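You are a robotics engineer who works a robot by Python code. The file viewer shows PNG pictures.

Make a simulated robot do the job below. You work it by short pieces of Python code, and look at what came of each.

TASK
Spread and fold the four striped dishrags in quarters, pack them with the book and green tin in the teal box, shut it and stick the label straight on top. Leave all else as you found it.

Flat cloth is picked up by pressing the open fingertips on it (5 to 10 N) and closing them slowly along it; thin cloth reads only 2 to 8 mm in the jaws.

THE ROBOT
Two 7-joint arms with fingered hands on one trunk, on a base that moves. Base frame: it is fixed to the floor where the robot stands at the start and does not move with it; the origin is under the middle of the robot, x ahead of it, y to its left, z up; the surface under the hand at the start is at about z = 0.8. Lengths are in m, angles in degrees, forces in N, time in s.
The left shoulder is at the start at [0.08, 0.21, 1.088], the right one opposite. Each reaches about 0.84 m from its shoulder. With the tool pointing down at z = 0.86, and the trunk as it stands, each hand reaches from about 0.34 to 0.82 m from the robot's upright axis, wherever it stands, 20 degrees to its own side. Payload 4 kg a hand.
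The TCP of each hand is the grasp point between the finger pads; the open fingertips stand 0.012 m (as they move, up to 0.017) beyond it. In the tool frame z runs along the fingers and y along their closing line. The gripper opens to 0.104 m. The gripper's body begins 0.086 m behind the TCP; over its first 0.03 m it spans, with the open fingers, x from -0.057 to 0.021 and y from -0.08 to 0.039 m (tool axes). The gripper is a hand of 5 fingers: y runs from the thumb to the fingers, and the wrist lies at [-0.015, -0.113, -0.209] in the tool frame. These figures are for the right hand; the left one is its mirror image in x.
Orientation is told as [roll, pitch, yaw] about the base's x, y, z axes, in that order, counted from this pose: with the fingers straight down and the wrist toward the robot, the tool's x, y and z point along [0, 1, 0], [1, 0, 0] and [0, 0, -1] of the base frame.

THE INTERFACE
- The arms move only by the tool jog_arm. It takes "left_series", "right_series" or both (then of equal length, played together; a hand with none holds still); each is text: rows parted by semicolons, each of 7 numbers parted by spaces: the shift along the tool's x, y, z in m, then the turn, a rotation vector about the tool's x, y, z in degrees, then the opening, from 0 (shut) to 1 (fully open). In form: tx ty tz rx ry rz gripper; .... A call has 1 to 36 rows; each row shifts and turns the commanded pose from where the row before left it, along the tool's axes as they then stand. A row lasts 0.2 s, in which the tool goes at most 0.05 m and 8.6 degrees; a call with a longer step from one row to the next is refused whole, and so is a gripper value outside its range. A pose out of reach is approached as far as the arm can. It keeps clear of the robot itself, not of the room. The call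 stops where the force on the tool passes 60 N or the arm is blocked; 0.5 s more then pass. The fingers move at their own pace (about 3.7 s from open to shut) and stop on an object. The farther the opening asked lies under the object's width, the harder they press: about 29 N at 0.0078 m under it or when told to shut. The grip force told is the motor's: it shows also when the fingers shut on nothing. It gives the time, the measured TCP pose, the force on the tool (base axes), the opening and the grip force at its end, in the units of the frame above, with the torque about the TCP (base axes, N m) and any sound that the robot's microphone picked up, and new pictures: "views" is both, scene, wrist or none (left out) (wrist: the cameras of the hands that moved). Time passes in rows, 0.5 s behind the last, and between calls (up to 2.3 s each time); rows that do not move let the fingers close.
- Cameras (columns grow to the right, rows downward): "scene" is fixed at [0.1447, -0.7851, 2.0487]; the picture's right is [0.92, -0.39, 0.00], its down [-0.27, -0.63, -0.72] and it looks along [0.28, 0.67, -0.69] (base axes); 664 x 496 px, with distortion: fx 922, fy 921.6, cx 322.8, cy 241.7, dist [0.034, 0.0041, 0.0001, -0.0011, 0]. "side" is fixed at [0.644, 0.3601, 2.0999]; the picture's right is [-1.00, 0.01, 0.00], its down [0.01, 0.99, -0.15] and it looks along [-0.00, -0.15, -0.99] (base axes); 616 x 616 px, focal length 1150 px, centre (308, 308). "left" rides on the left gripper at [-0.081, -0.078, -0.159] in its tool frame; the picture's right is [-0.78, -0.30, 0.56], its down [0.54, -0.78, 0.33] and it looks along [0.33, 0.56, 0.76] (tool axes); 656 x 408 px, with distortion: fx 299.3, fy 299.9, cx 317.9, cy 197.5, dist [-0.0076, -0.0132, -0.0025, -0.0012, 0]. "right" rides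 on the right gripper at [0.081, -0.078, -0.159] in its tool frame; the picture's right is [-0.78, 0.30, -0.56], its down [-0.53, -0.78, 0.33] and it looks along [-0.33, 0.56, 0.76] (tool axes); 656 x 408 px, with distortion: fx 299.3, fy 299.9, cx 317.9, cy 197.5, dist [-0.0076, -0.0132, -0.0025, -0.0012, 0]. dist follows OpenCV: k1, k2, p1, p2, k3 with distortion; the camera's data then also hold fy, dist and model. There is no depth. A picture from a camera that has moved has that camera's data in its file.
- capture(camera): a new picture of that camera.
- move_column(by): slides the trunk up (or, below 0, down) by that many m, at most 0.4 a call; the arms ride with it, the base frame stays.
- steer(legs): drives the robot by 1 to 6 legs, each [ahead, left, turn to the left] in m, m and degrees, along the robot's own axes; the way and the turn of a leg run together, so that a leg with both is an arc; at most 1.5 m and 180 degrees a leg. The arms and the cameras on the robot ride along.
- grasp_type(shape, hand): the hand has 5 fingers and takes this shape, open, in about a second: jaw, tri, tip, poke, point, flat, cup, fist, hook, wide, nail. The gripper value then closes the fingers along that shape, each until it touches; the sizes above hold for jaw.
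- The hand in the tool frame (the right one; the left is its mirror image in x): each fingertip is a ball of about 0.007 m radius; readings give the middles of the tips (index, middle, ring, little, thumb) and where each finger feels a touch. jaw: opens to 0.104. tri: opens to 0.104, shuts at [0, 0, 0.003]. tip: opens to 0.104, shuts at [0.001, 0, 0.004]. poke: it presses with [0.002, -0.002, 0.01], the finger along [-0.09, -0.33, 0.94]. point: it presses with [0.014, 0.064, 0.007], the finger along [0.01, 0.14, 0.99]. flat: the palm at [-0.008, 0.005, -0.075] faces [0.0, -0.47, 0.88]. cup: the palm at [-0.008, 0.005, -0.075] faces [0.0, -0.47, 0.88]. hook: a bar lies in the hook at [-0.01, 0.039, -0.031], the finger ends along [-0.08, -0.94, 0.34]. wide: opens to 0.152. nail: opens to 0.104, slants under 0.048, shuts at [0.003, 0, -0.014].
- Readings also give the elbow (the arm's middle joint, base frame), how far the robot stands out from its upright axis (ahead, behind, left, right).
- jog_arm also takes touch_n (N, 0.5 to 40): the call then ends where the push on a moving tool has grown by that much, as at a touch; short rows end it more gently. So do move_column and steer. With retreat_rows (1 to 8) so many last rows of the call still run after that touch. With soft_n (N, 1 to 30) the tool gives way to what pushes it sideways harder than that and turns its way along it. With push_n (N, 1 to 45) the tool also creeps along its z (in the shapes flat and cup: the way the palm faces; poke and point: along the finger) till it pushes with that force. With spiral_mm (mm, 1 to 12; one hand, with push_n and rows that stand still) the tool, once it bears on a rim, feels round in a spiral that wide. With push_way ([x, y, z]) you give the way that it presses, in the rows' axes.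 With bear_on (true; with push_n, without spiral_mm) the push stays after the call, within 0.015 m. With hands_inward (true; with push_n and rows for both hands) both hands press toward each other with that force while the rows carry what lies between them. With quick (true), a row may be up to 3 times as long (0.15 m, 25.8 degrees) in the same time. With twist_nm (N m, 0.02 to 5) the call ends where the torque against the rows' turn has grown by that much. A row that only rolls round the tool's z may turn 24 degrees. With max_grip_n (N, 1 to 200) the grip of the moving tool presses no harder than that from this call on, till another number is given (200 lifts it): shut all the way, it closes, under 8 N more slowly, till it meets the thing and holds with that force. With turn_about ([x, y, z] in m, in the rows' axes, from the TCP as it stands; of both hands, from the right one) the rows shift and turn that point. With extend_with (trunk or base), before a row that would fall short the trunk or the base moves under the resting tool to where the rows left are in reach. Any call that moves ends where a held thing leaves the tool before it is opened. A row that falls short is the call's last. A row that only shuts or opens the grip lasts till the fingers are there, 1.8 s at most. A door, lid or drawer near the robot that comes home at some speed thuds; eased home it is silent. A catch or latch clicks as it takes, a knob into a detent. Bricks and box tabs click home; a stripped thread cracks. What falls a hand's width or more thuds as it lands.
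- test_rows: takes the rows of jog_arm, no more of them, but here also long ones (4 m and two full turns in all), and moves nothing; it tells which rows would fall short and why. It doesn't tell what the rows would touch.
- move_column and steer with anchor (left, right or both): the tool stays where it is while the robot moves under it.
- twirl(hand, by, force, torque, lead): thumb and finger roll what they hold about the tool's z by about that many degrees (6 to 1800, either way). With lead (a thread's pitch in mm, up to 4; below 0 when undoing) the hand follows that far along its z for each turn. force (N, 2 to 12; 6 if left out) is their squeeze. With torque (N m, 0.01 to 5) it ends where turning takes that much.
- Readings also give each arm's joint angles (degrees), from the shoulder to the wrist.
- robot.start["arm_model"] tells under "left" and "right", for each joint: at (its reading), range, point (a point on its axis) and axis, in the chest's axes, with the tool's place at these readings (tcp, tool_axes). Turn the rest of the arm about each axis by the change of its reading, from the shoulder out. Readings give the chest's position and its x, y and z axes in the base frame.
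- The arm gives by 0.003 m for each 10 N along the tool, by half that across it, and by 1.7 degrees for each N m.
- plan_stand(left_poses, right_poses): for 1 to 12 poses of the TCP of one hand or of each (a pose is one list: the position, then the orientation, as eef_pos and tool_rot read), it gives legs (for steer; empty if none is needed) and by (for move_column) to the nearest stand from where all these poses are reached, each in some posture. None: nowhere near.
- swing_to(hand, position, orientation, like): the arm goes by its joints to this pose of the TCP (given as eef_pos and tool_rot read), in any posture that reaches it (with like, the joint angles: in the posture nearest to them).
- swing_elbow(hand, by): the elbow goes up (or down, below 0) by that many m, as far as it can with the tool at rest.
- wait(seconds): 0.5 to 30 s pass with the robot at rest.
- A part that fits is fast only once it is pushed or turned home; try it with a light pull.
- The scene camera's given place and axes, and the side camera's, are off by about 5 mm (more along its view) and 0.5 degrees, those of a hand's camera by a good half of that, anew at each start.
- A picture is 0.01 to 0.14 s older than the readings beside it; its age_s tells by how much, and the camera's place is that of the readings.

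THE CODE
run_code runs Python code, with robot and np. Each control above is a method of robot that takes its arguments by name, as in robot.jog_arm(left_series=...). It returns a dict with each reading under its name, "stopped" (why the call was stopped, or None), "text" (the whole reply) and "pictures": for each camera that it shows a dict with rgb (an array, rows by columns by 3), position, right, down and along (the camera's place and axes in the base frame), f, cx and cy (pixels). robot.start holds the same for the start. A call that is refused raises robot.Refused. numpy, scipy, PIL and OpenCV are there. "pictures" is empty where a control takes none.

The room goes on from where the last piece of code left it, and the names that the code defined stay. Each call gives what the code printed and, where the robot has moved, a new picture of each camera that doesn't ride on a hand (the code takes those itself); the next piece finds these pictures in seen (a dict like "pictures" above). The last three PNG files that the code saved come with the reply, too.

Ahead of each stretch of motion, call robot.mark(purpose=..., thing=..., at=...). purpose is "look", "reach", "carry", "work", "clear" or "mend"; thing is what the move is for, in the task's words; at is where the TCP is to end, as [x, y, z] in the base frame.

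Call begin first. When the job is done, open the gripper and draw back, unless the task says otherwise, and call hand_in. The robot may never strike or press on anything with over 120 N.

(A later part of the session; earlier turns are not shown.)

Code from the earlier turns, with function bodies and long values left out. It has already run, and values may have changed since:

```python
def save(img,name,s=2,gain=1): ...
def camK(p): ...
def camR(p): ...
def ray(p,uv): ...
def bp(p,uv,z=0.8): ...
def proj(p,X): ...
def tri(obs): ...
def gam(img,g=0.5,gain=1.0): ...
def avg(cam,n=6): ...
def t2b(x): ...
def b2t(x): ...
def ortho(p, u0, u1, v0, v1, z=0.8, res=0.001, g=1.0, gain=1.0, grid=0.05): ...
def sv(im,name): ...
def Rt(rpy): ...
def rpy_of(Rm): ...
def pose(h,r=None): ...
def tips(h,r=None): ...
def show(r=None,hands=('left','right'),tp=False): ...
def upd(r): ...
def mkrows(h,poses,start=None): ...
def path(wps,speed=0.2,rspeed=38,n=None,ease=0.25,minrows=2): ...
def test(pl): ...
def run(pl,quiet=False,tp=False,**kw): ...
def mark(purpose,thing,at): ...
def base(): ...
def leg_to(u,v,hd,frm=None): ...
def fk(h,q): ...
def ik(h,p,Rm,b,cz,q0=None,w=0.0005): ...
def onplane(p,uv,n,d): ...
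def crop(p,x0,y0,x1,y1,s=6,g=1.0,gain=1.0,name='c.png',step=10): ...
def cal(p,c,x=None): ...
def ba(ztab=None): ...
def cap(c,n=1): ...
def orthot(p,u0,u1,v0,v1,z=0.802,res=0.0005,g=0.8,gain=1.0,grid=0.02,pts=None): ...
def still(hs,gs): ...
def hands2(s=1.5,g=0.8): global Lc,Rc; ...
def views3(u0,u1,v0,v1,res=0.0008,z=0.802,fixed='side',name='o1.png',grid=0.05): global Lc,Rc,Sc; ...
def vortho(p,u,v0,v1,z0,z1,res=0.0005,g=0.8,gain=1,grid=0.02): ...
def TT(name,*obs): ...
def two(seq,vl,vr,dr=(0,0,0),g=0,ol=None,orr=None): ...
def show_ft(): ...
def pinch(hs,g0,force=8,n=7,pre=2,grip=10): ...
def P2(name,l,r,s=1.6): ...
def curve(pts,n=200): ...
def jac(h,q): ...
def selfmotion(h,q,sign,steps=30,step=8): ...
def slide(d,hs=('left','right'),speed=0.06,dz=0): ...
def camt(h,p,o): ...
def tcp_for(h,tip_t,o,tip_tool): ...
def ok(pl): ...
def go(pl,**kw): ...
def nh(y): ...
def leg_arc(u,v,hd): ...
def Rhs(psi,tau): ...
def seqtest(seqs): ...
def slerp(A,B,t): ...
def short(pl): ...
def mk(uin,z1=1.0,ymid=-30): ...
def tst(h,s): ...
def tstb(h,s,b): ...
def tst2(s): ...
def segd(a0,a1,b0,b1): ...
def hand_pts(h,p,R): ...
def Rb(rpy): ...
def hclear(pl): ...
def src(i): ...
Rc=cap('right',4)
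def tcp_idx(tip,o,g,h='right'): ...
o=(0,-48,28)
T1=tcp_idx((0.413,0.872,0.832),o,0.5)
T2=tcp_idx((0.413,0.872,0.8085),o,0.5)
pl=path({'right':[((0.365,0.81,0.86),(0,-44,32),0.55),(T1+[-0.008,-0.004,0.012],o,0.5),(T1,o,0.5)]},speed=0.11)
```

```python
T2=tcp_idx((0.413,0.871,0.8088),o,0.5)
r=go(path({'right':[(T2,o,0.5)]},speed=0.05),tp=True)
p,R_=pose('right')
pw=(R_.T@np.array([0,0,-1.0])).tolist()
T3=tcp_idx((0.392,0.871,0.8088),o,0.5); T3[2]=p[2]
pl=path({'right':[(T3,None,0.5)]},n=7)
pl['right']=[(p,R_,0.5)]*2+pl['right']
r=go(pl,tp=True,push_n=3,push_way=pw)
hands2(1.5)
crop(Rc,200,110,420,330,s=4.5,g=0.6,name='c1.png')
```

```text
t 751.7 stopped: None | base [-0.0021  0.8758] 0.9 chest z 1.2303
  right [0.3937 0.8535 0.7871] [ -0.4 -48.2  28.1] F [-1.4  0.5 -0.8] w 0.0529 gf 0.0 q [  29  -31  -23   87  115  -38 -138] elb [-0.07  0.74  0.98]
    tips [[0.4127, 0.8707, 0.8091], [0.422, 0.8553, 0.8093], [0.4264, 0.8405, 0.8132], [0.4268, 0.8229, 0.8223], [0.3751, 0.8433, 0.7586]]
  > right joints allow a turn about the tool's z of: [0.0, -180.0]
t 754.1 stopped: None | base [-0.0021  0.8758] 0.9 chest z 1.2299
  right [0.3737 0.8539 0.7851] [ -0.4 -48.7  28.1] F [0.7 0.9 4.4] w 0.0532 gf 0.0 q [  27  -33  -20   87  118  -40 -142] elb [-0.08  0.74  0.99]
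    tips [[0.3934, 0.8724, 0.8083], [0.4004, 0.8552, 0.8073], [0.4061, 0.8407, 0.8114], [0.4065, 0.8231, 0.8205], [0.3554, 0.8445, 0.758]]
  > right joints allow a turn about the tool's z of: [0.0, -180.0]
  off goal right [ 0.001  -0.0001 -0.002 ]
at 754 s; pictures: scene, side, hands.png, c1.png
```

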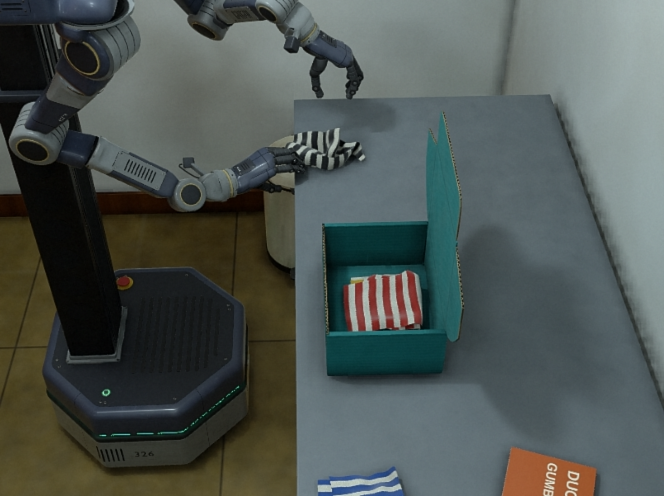

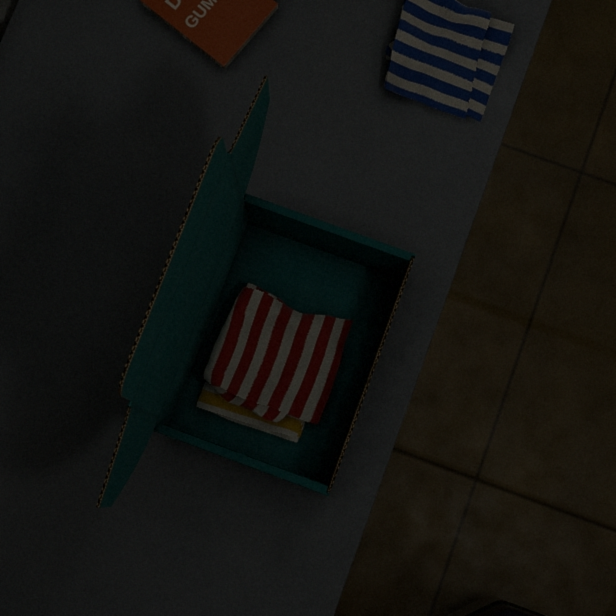

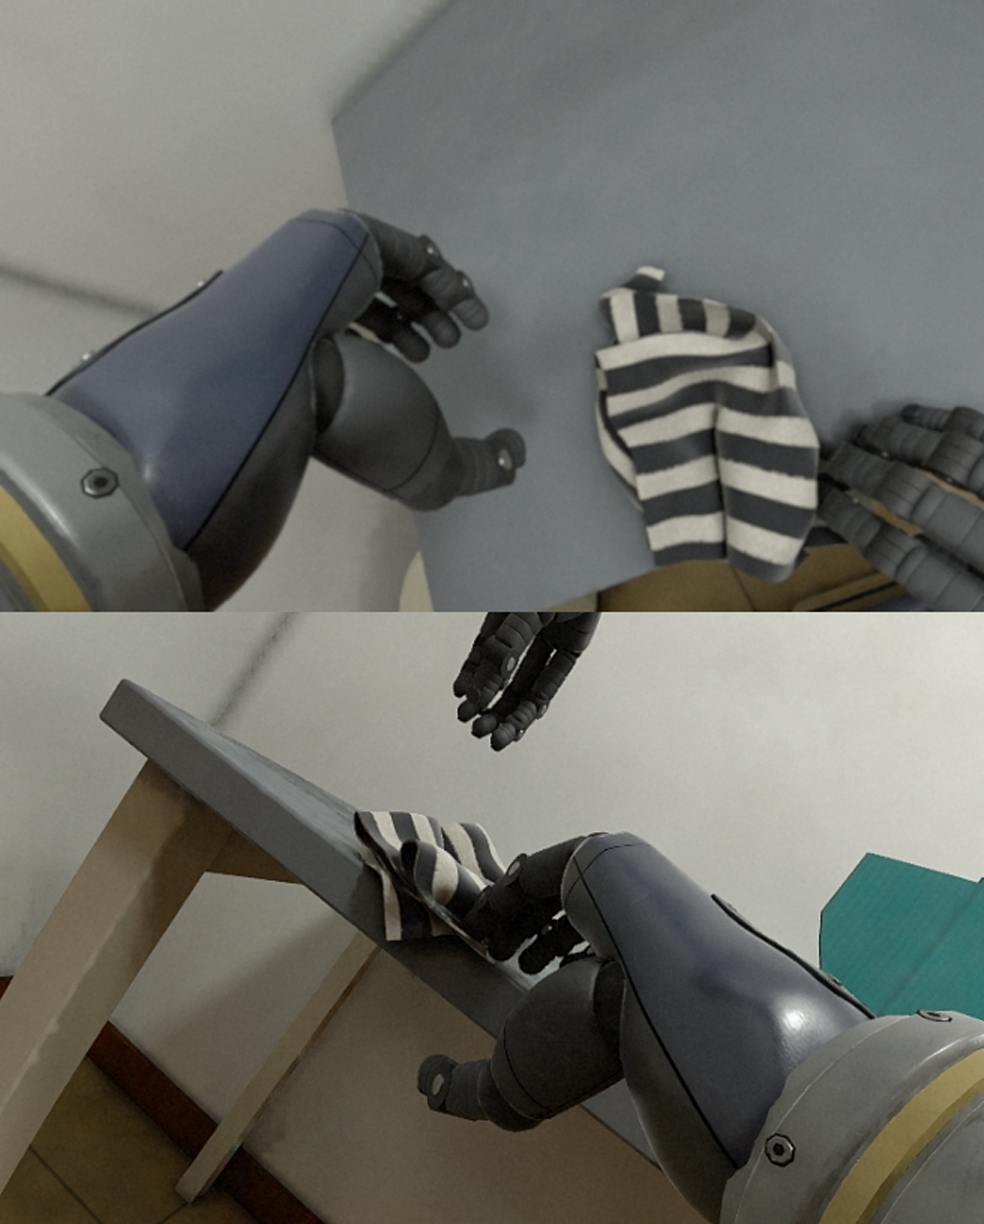

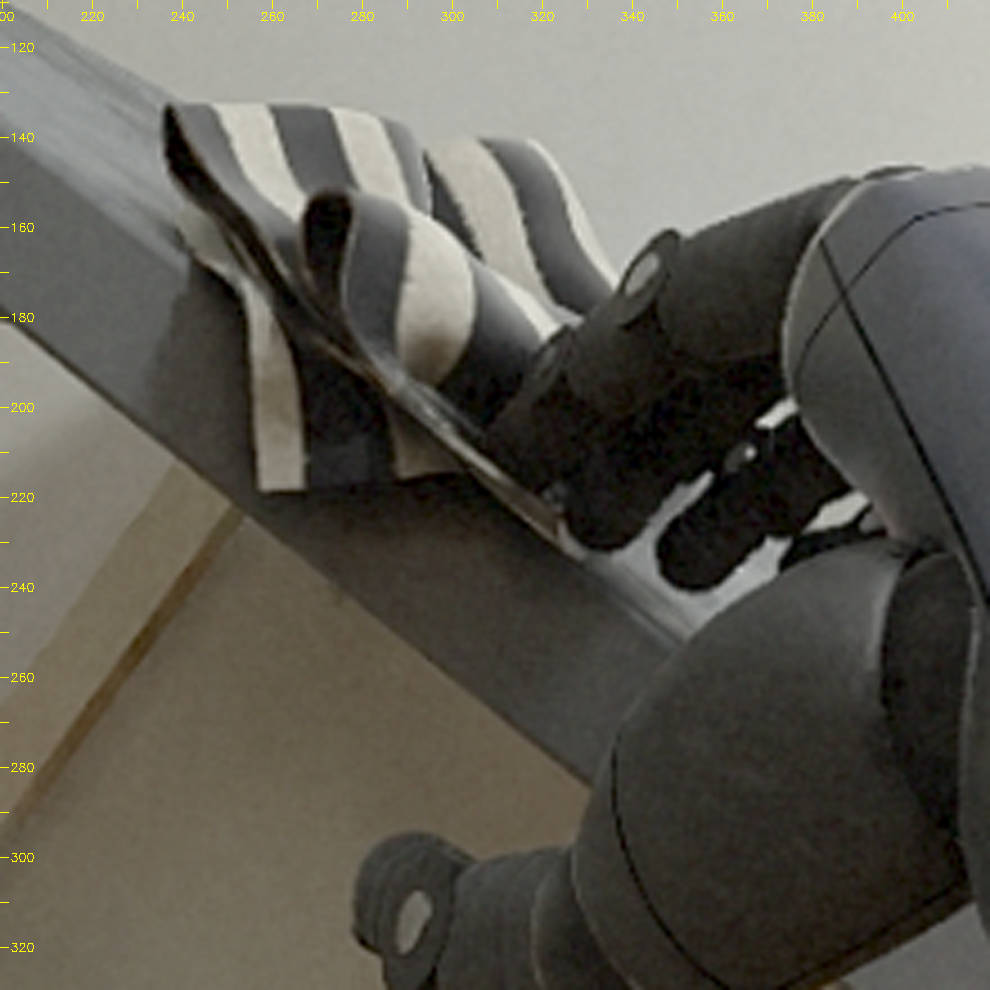

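```python
Rc=cap('right',6); Lc=cap('left',6)
crop(Rc,265,160,355,250,s=11,g=0.45,name='c1.png')
crop(Lc,480,260,620,400,s=7,g=0.5,name='c2.png')
for uv in [(327,233),(308,210),(288,193)]:
    print(uv,[np.round(b2t(bp(Rc,uv,z)),3) for z in (0.8,0.804,0.808)])
```

```text
(327, 233) [array([0.369, 0.855, 0.8  ]), array([0.344, 0.854, 0.804]), array([0.318, 0.853, 0.808])]
(308, 210) [array([0.4  , 0.879, 0.8  ]), array([0.371, 0.874, 0.804]), array([0.341, 0.87 , 0.808])]
(288, 193) [array([0.408, 0.9  , 0.8  ]), array([0.377, 0.893, 0.804]), array([0.347, 0.886, 0.808])]
at 754 s; pictures: c1.png, c2.png
```

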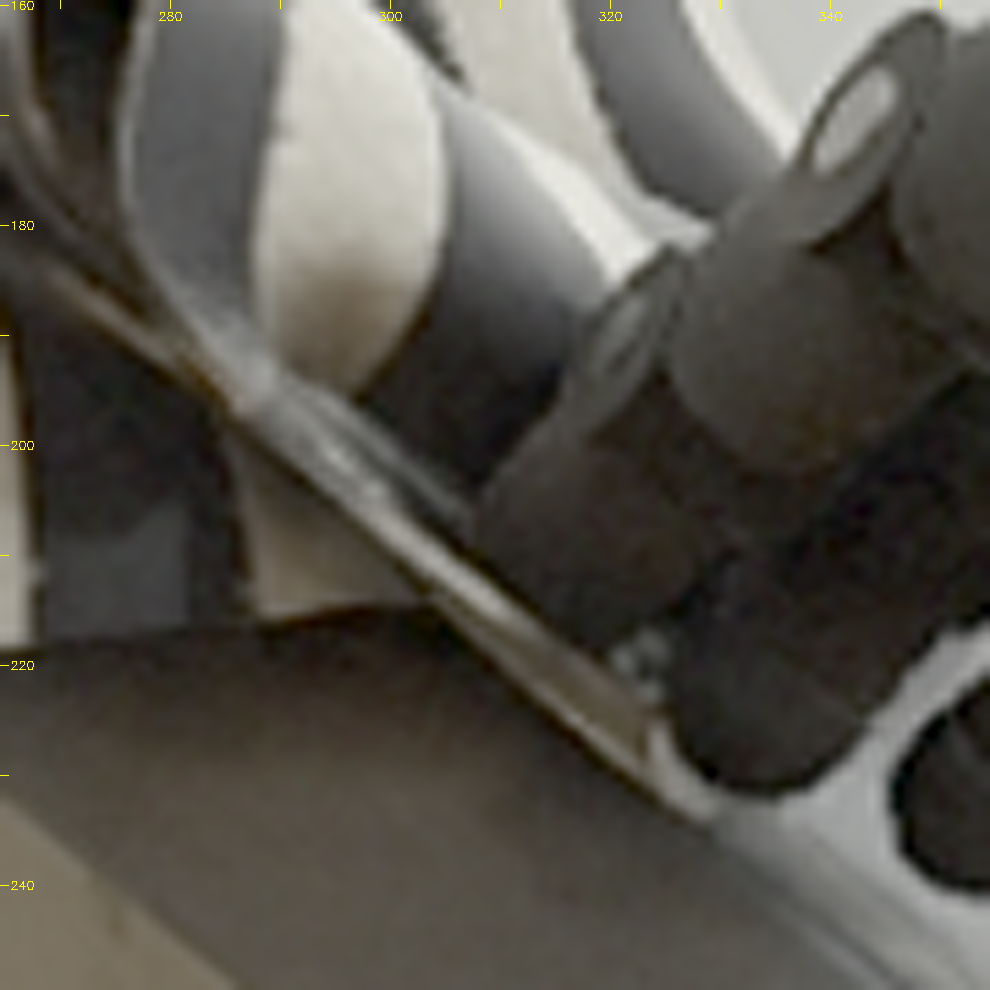

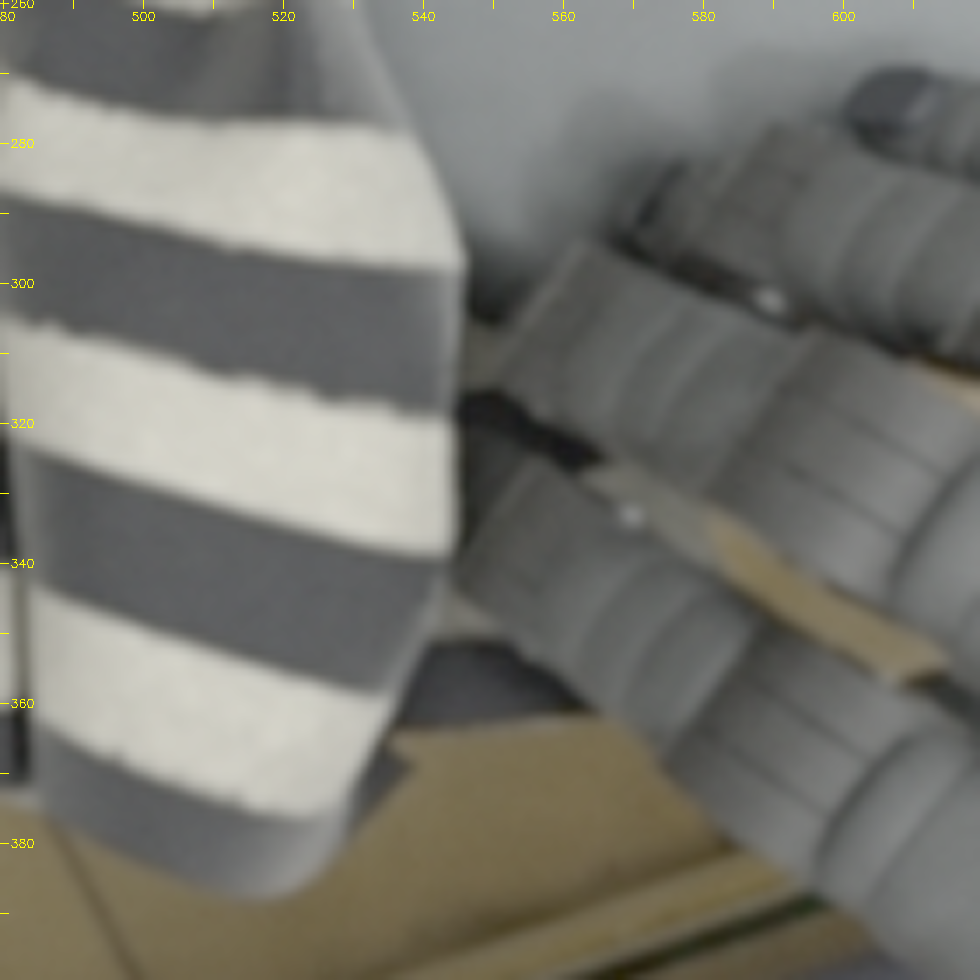

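```python
rows=[]
gs=[0.5,0.445,0.39,0.335,0.28,0.225,0.17,0.115,0.06,0.0,0.0,0.0]
for k,g in enumerate(gs):
    t=min(1,k/7)
    tip=(0.3934-0.008*t,0.8715,0.8082)
    gl=gs[max(0,k-1)]
    rows.append((tcp_idx(tip,o,gl),Rt(o),g))
mark('mend','black dishrag, free corner',rows[-1][0])
r=go({'right':rows},tp=True,max_grip_n=12)
print(r['right_fingertips'])
p=pose('right')[0]
if r['right_grip_force']>5:
    r=go(path({'right':[(p+[0,-0.003,0.02],None,None),(p+[0.012,-0.015,0.065],None,None)]},speed=0.07),tp=True)
hands2(1.5)
```

```text
t 757.0 stopped: None | base [-0.0022  0.8757] 0.9 chest z 1.2299
  right [0.3804 0.862  0.8049] [ -0.2 -47.8  28. ] F [-1.1 -0.4  1.2] w 0.0 gf 6.4 q [  25  -34  -22   92  116  -34 -138] elb [-0.09  0.74  0.99]
    tips [[0.383, 0.8717, 0.8042], [0.3941, 0.8564, 0.8087], [0.3973, 0.8392, 0.8105], [0.3933, 0.8214, 0.8145], [0.3789, 0.8614, 0.7958]]
  > right joints allow a turn about the tool's z of: [0.0, -180.0]
[[0.0074, 0.0041, 0.0055], [-0.0113, 0.0092, 0.0046], [-0.028, 0.007, -0.0005], [-0.0419, 0.002, -0.0119], [0.0002, -0.0078, 0.005]]
t 759.1 stopped: None | base [-0.0021  0.8758] 0.9 chest z 1.2299
  right [0.3929 0.8471 0.8678] [  0.2 -47.5  27.8] F [-1.4  0.4 -3.6] w 0.0 gf 11.9 q [  13  -34  -17  106  104  -24 -118] elb [-0.1   0.7   0.99]
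    tips [[0.3939, 0.8553, 0.8663], [0.4047, 0.8399, 0.868], [0.4079, 0.8231, 0.8699], [0.406, 0.8066, 0.8772], [0.395, 0.8443, 0.8661]]
  > right joints allow a turn about the tool's z of: [10.0, -180.0]
  off goal right [ 0.0006  0.0001 -0.0021]
at 759 s; pictures: scene, side, hands.png
```

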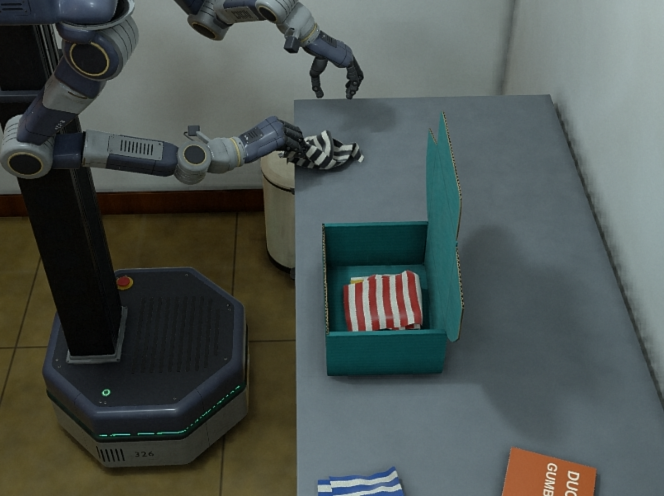

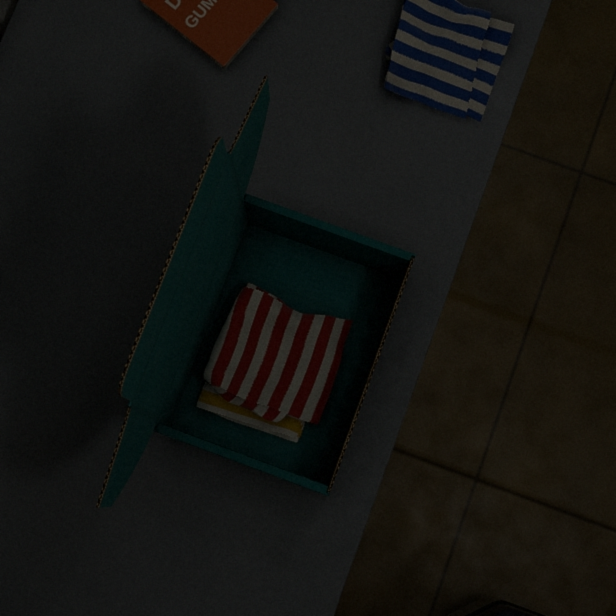

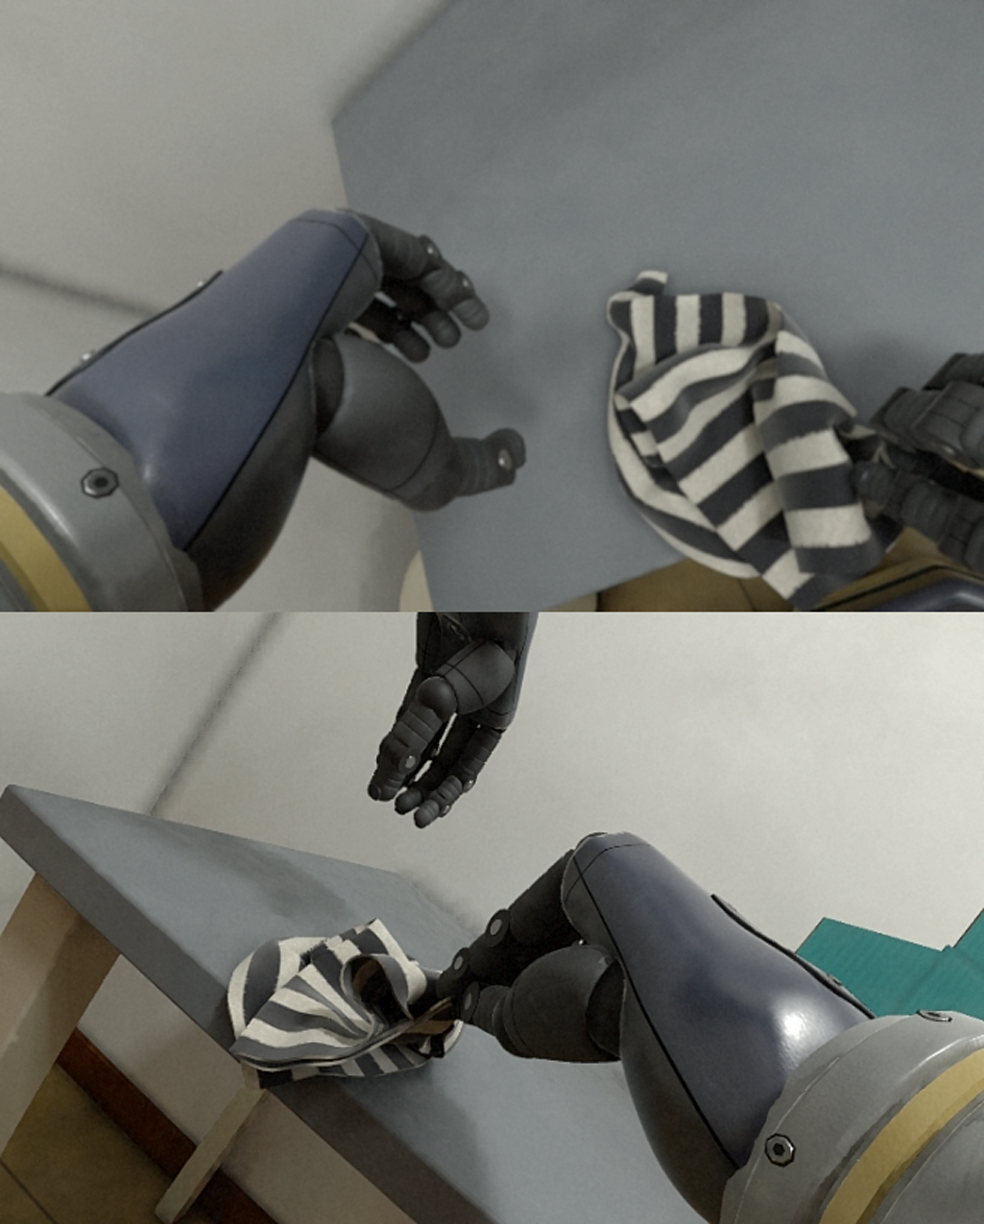

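```python
pl=path({'right':[((0.44,0.84,0.95),(0,-42,38),None),((0.51,0.86,1.05),(0,-30,45),None),((0.56,0.89,1.125),(0,-20,45),None)],
         'left':[((0.49,1.04,0.93),(0,-3,-28),0.4),((0.485,1.12,0.95),(0,-6,-50),0.4),((0.48,1.16,0.96),(0,-10,-62),0.4)]},speed=0.15)
print(len(pl['left']),short(pl),hclear(pl))
if ok(pl):
    mark('mend','black dishrag, shake out by a corner',(0.56,0.89,1.125))
    r=go(pl,tp=True)
    hands2(1.5)
    Sc=cap('scene',4); crop(Sc,300,0,460,170,s=6,g=0.7,name='c2.png');
```

```text
15 every row is in reach [0.15, 0.16, 0.17, 0.18, 0.2, 0.21, 0.23, 0.25, 0.26, 0.27, 0.28, 0.29, 0.29, 0.3, 0.3]
t 762.9 stopped: None | base [-0.0021  0.8758] 0.9 chest z 1.2298
  right [0.5599 0.8913 1.125 ] [  0.1 -20.   45.2] F [-0.7 -0.6 -0.9] w 0.0 gf 12.1 q [ -3  51 -12  95  33 -89 -11] elb [0.3  0.68 1.03]
    tips [[0.5558, 0.8992, 1.1223], [0.5728, 0.8874, 1.122], [0.5806, 0.8738, 1.1267], [0.5881, 0.8602, 1.1368], [0.5623, 0.8895, 1.1224]]
  left [0.4814 1.1601 0.9601] [  0.1 -10.  -62. ] F [-1.   1.3  0.3] w 0.042 gf 0.1 q [ 65  49 -57  86  84 -87 -58] elb [0.15 1.3  1.03]
    tips [[0.4891, 1.1323, 0.9609], [0.5045, 1.1404, 0.961], [0.5186, 1.1491, 0.9642], [0.5321, 1.1559, 0.9773], [0.4685, 1.1841, 0.952]]
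  > left joints allow a turn about the tool's z of: [130.0, -130.0]
  > right joints allow a turn about the tool's z of: [170.0, -160.0]
at 765 s; pictures: scene, side, hands.png, c2.png
```

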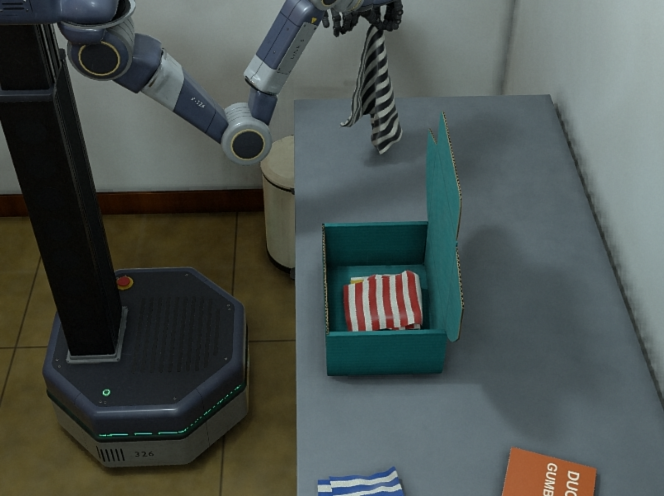

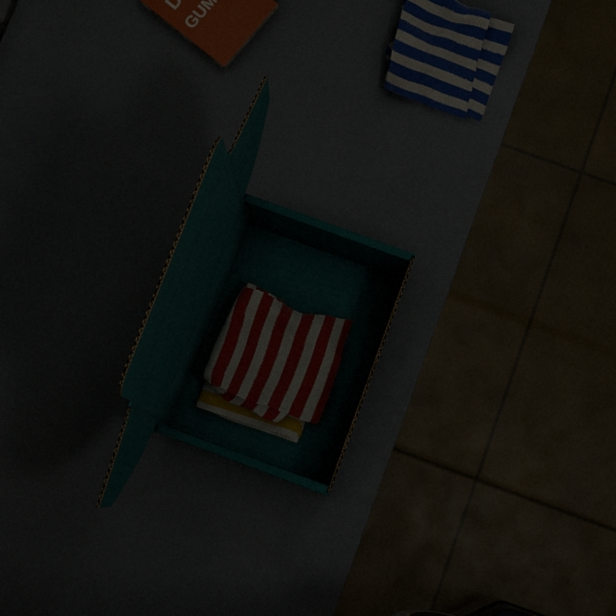

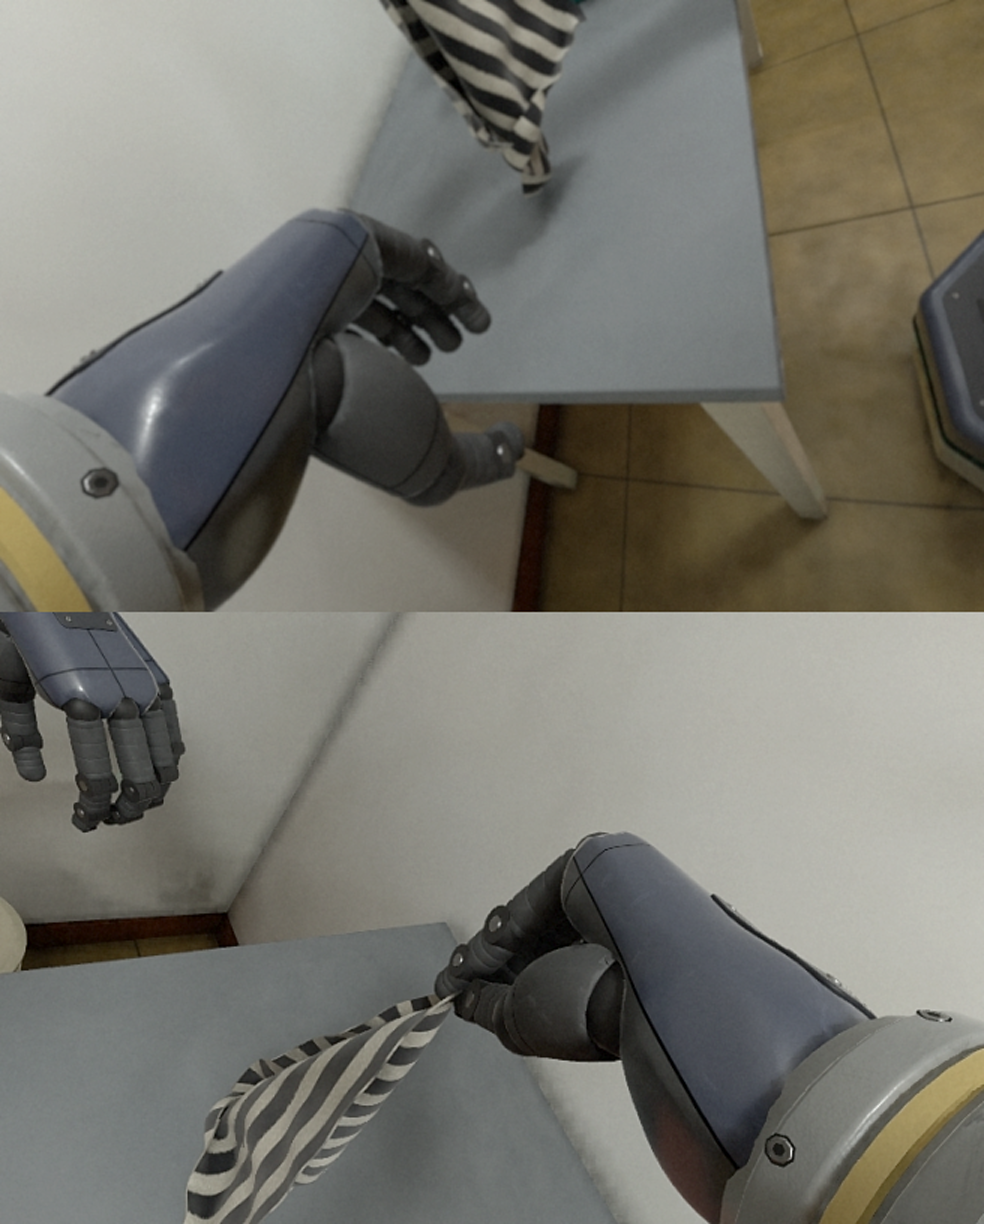

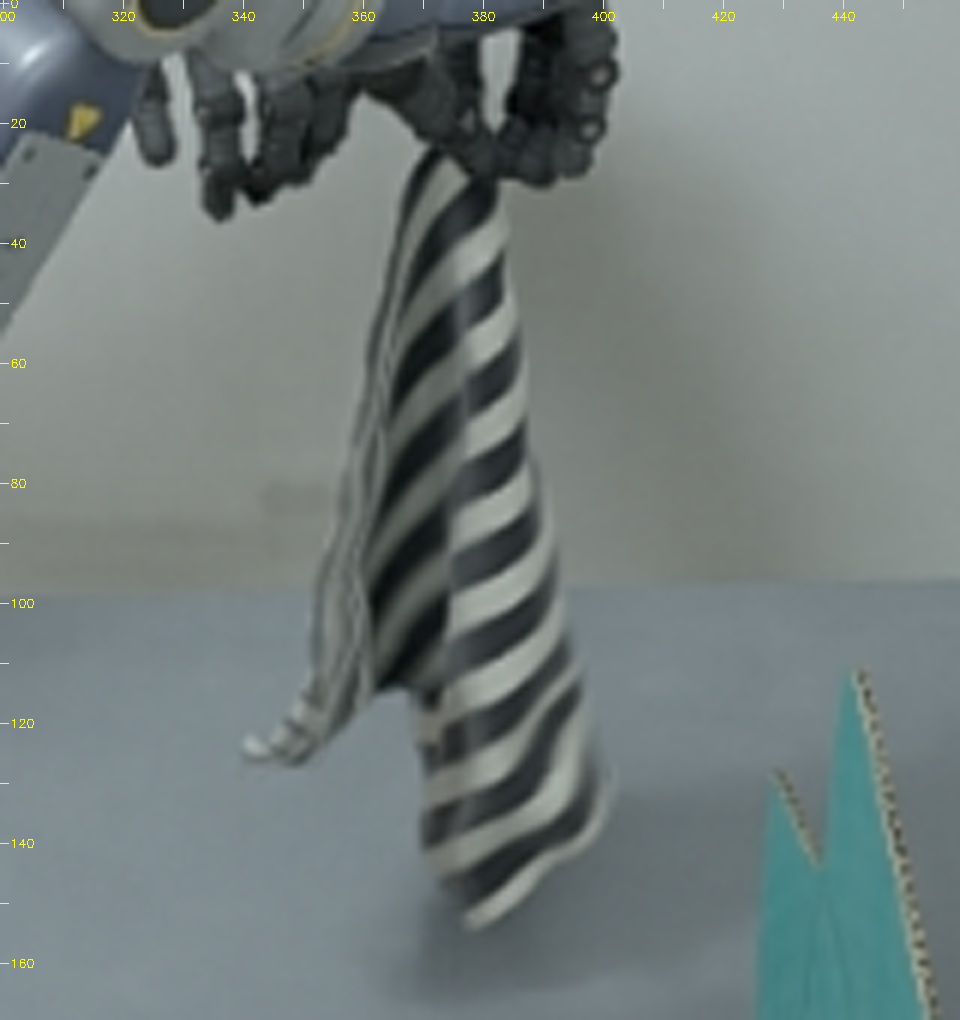

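```python
Lc=cap('left',4); Rc=cap('right',4); Sc=cap('scene',4)
crop(Lc,240,0,420,140,s=6,g=0.6,name='c1.png')
crop(Rc,100,230,330,408,s=5,g=0.6,name='c2.png')
TT('C',(Lc,(352,129)),(Sc,(378,154)))
TT('D?',(Lc,(390,10)),(Sc,(340,123)))
```

```text
C [0.5819 0.9035 0.8041] [[6.7, -1.2], [4.2, -2.5]]
D? [0.4829 0.8515 0.9193] [[-4.1, 1.4], [-2.2, 0.8]]
at 767 s; pictures: c1.png, c2.png
```

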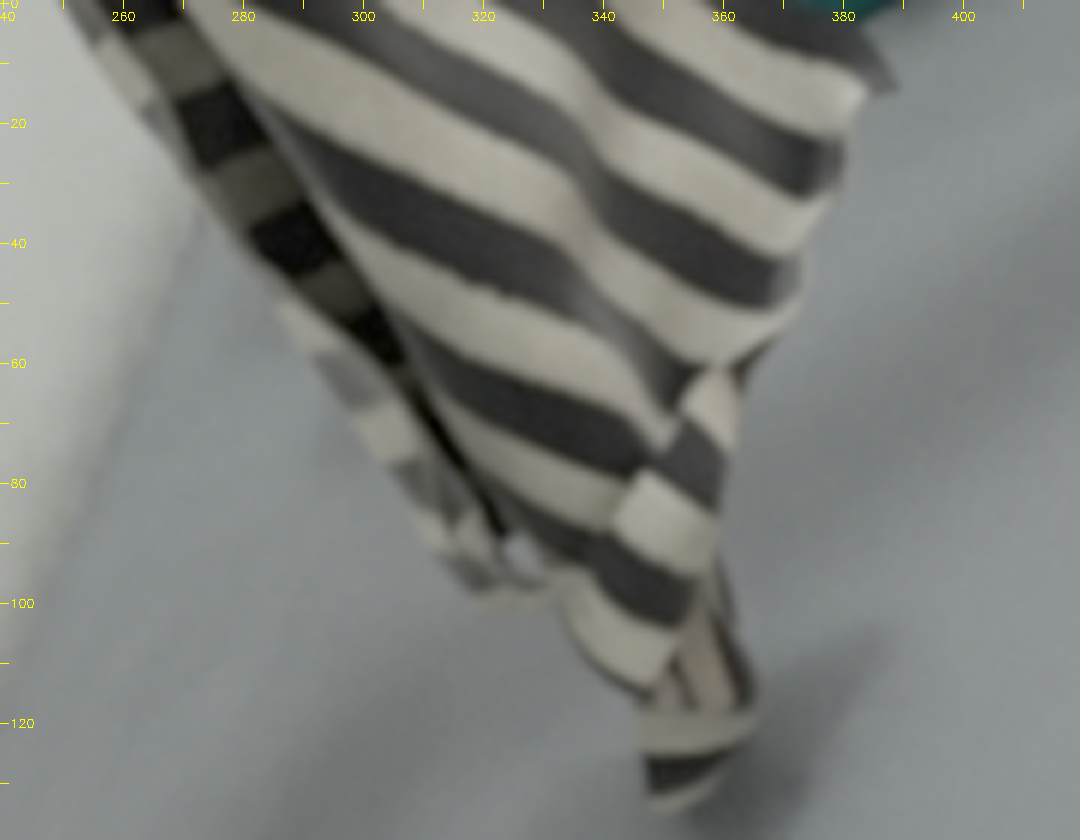

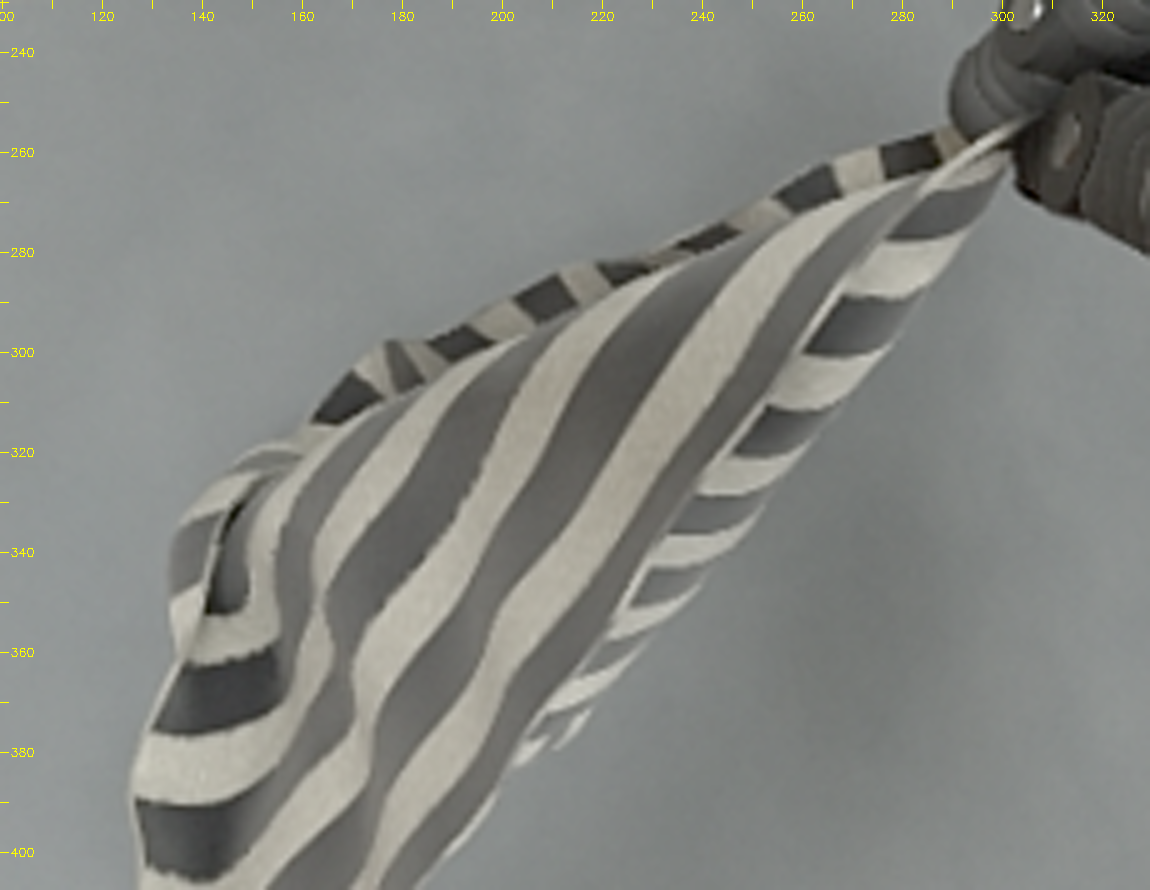

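```python
for o in [(0,-65,-20),(0,-65,-35),(0,-55,-25)]:
    pl=path({'left':[((0.43,1.03,0.945),(0,-38,-45),0.55),((0.41,0.885,0.918),o,0.6),((0.50,0.855,0.918),o,0.6)]},speed=0.16)
    print(o,len(pl['left']),short(pl)[:200],min(hclear(pl)))
```

```text
(0, -65, -20) 18 every row is in reach 0.19
(0, -65, -35) 17 every row is in reach 0.18
(0, -55, -25) 17 every row is in reach 0.18
at 767 s; pictures: scene, side
```

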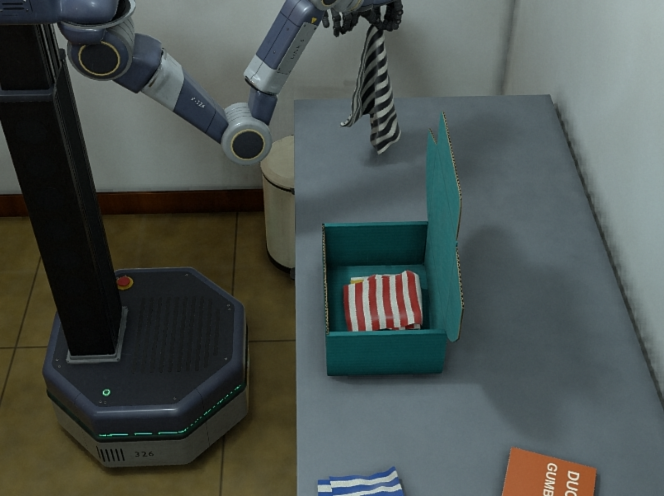

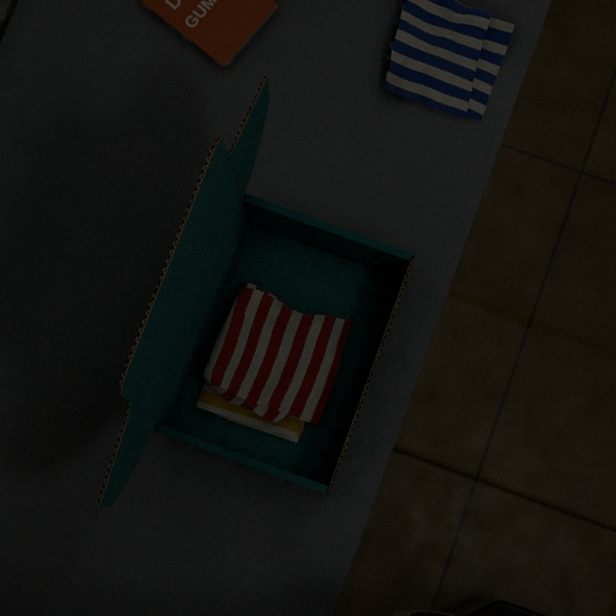

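```python
o=(0,-70,-10)
pl=path({'left':[((0.435,1.03,0.945),(0,-40,-38),0.55),((0.425,0.87,0.918),o,0.6)]},speed=0.16)
if ok(pl):
    mark('mend','black dishrag, second corner',(0.50,0.86,0.918))
    r=go(pl,tp=True)
    hands2(1.5)
    Sc=cap('scene',4); crop(Sc,290,40,430,170,s=7,g=0.7,name='c2.png');
```

```text
t 770.6 stopped: None | base [-0.0021  0.8758] 0.9 chest z 1.2303
  left [0.423 0.87  0.917] [  0.6 -69.9 -10.8] F [-4.3  2.8  0.3] w 0.0613 gf 0.0 q [  74  -59  -34   89  103  -70 -157] elb [-0.    0.83  1.09]
    tips [[0.4383, 0.8605, 0.951], [0.4415, 0.8781, 0.9514], [0.4415, 0.8957, 0.9525], [0.4326, 0.9119, 0.9585], [0.4127, 0.8722, 0.8787]]
  > left joints allow a turn about the tool's z of: [0.0, -30.0]
  off goal left [-0.002 -0.    -0.001]
at 771 s; pictures: scene, side, hands.png, c2.png
```

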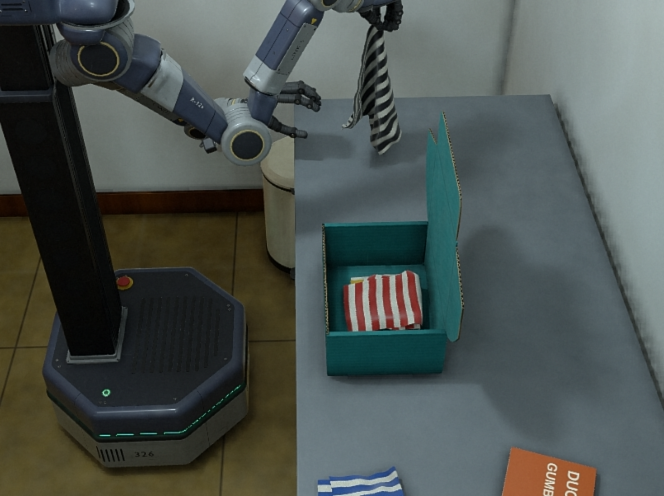

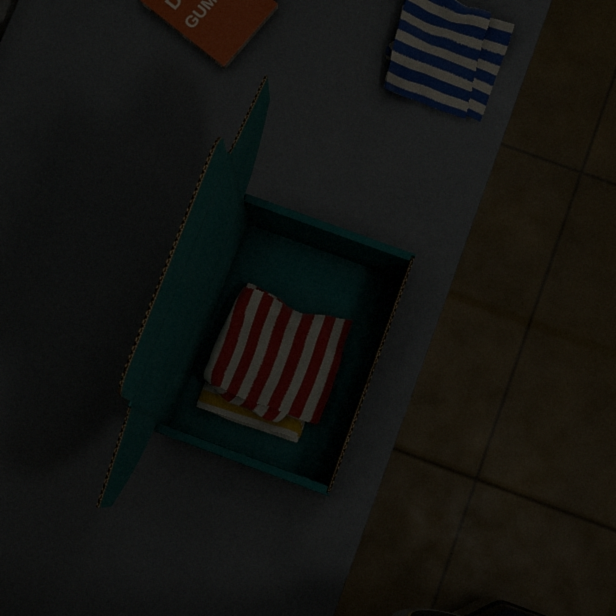

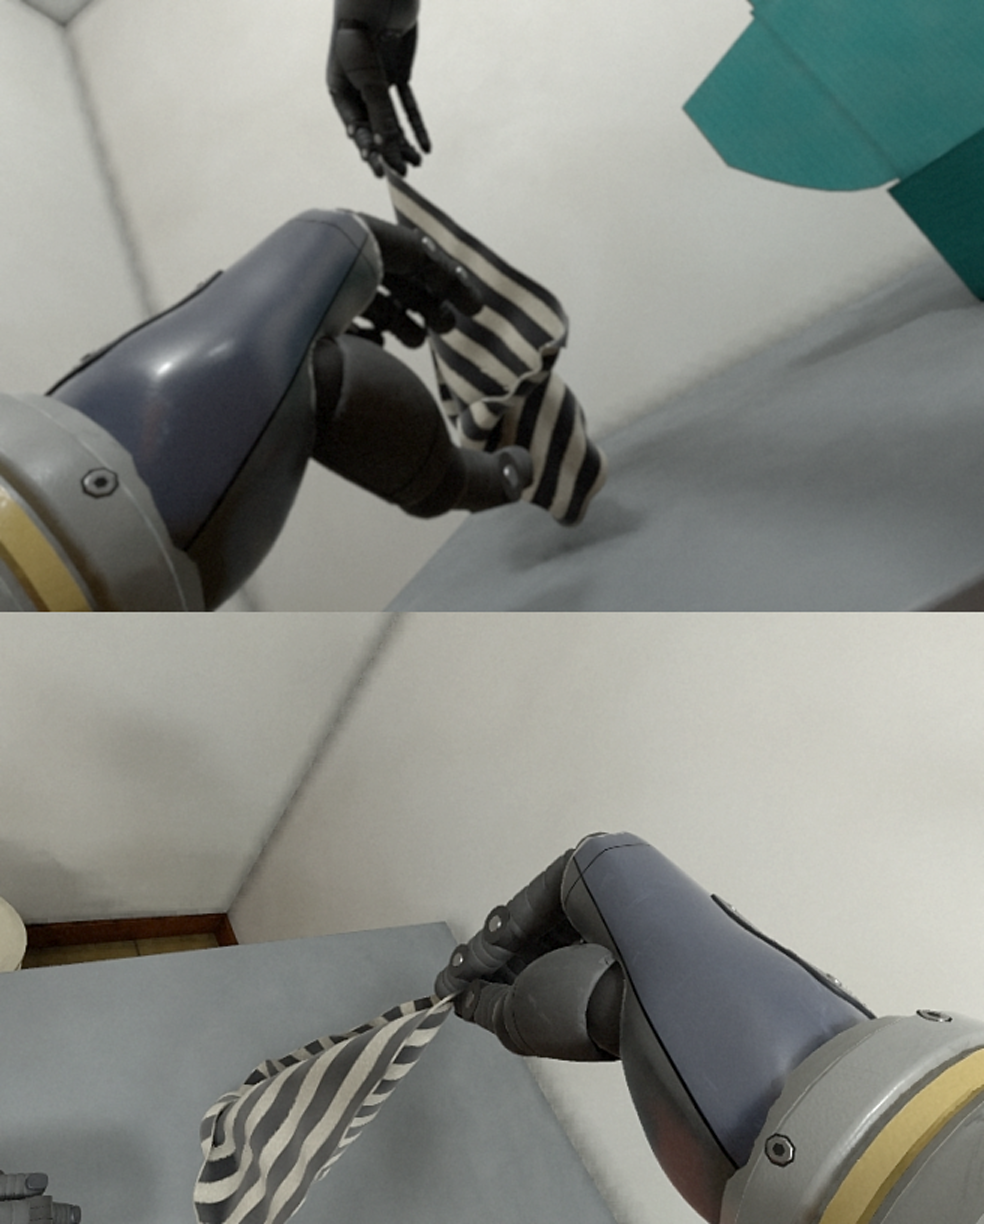

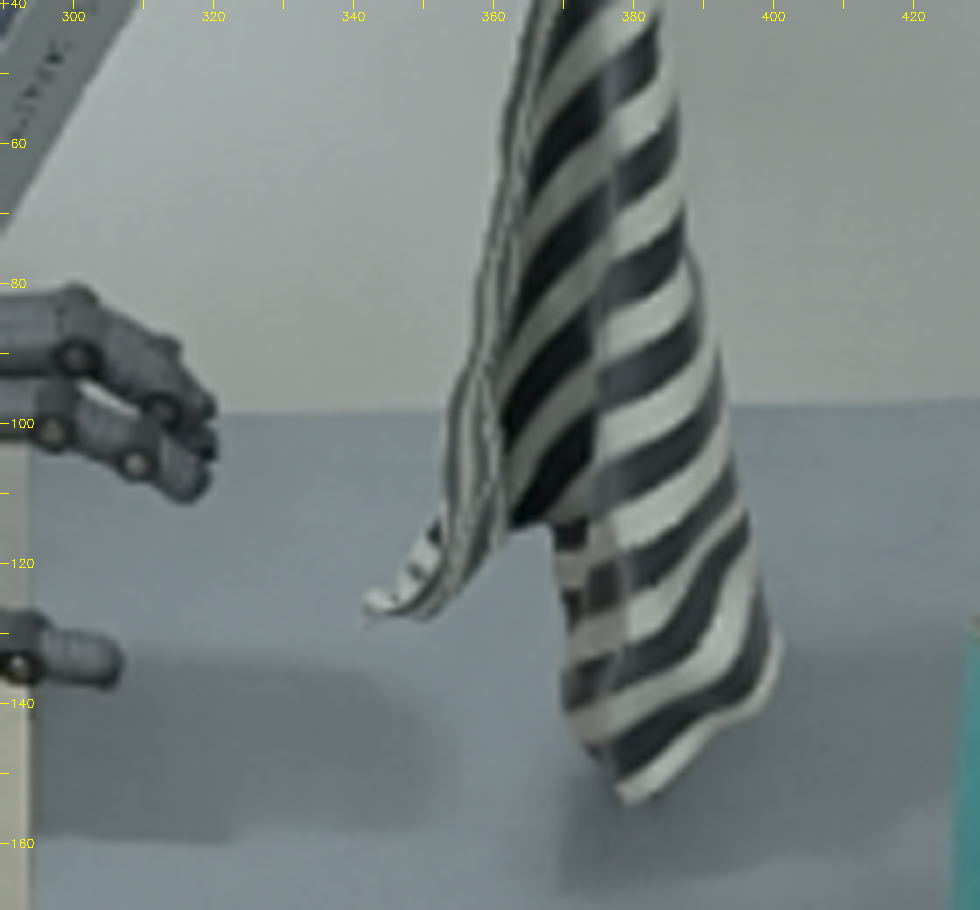

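```python
Lc=cap('left',4); Sc=cap('scene',4)
crop(Lc,290,170,410,320,s=7,g=0.6,name='c1.png')
TT('D',(Lc,(378,231)),(Sc,(340.5,129)))
TT('D2',(Lc,(361,233)),(Sc,(342,124.5)))
TT('D3',(Lc,(378,212)),(Sc,(350,127)))
print(robot.start['arm_model']['left'].keys() if isinstance(robot.start['arm_model']['left'],dict) else '')
```

```text
D [0.4882 0.8381 0.9132] [[-2.7, -1.1], [0.1, 1.2]]
D2 [0.4915 0.8503 0.9176] [[-0.6, -0.2], [0.0, 0.2]]
D3 [0.5066 0.829  0.9271] [[-0.3, -0.1], [0.0, 0.1]]
dict_keys(['at', 'range', 'point', 'axis', 'slides', 'tcp', 'tool_axes'])
at 771 s; pictures: c1.png
```

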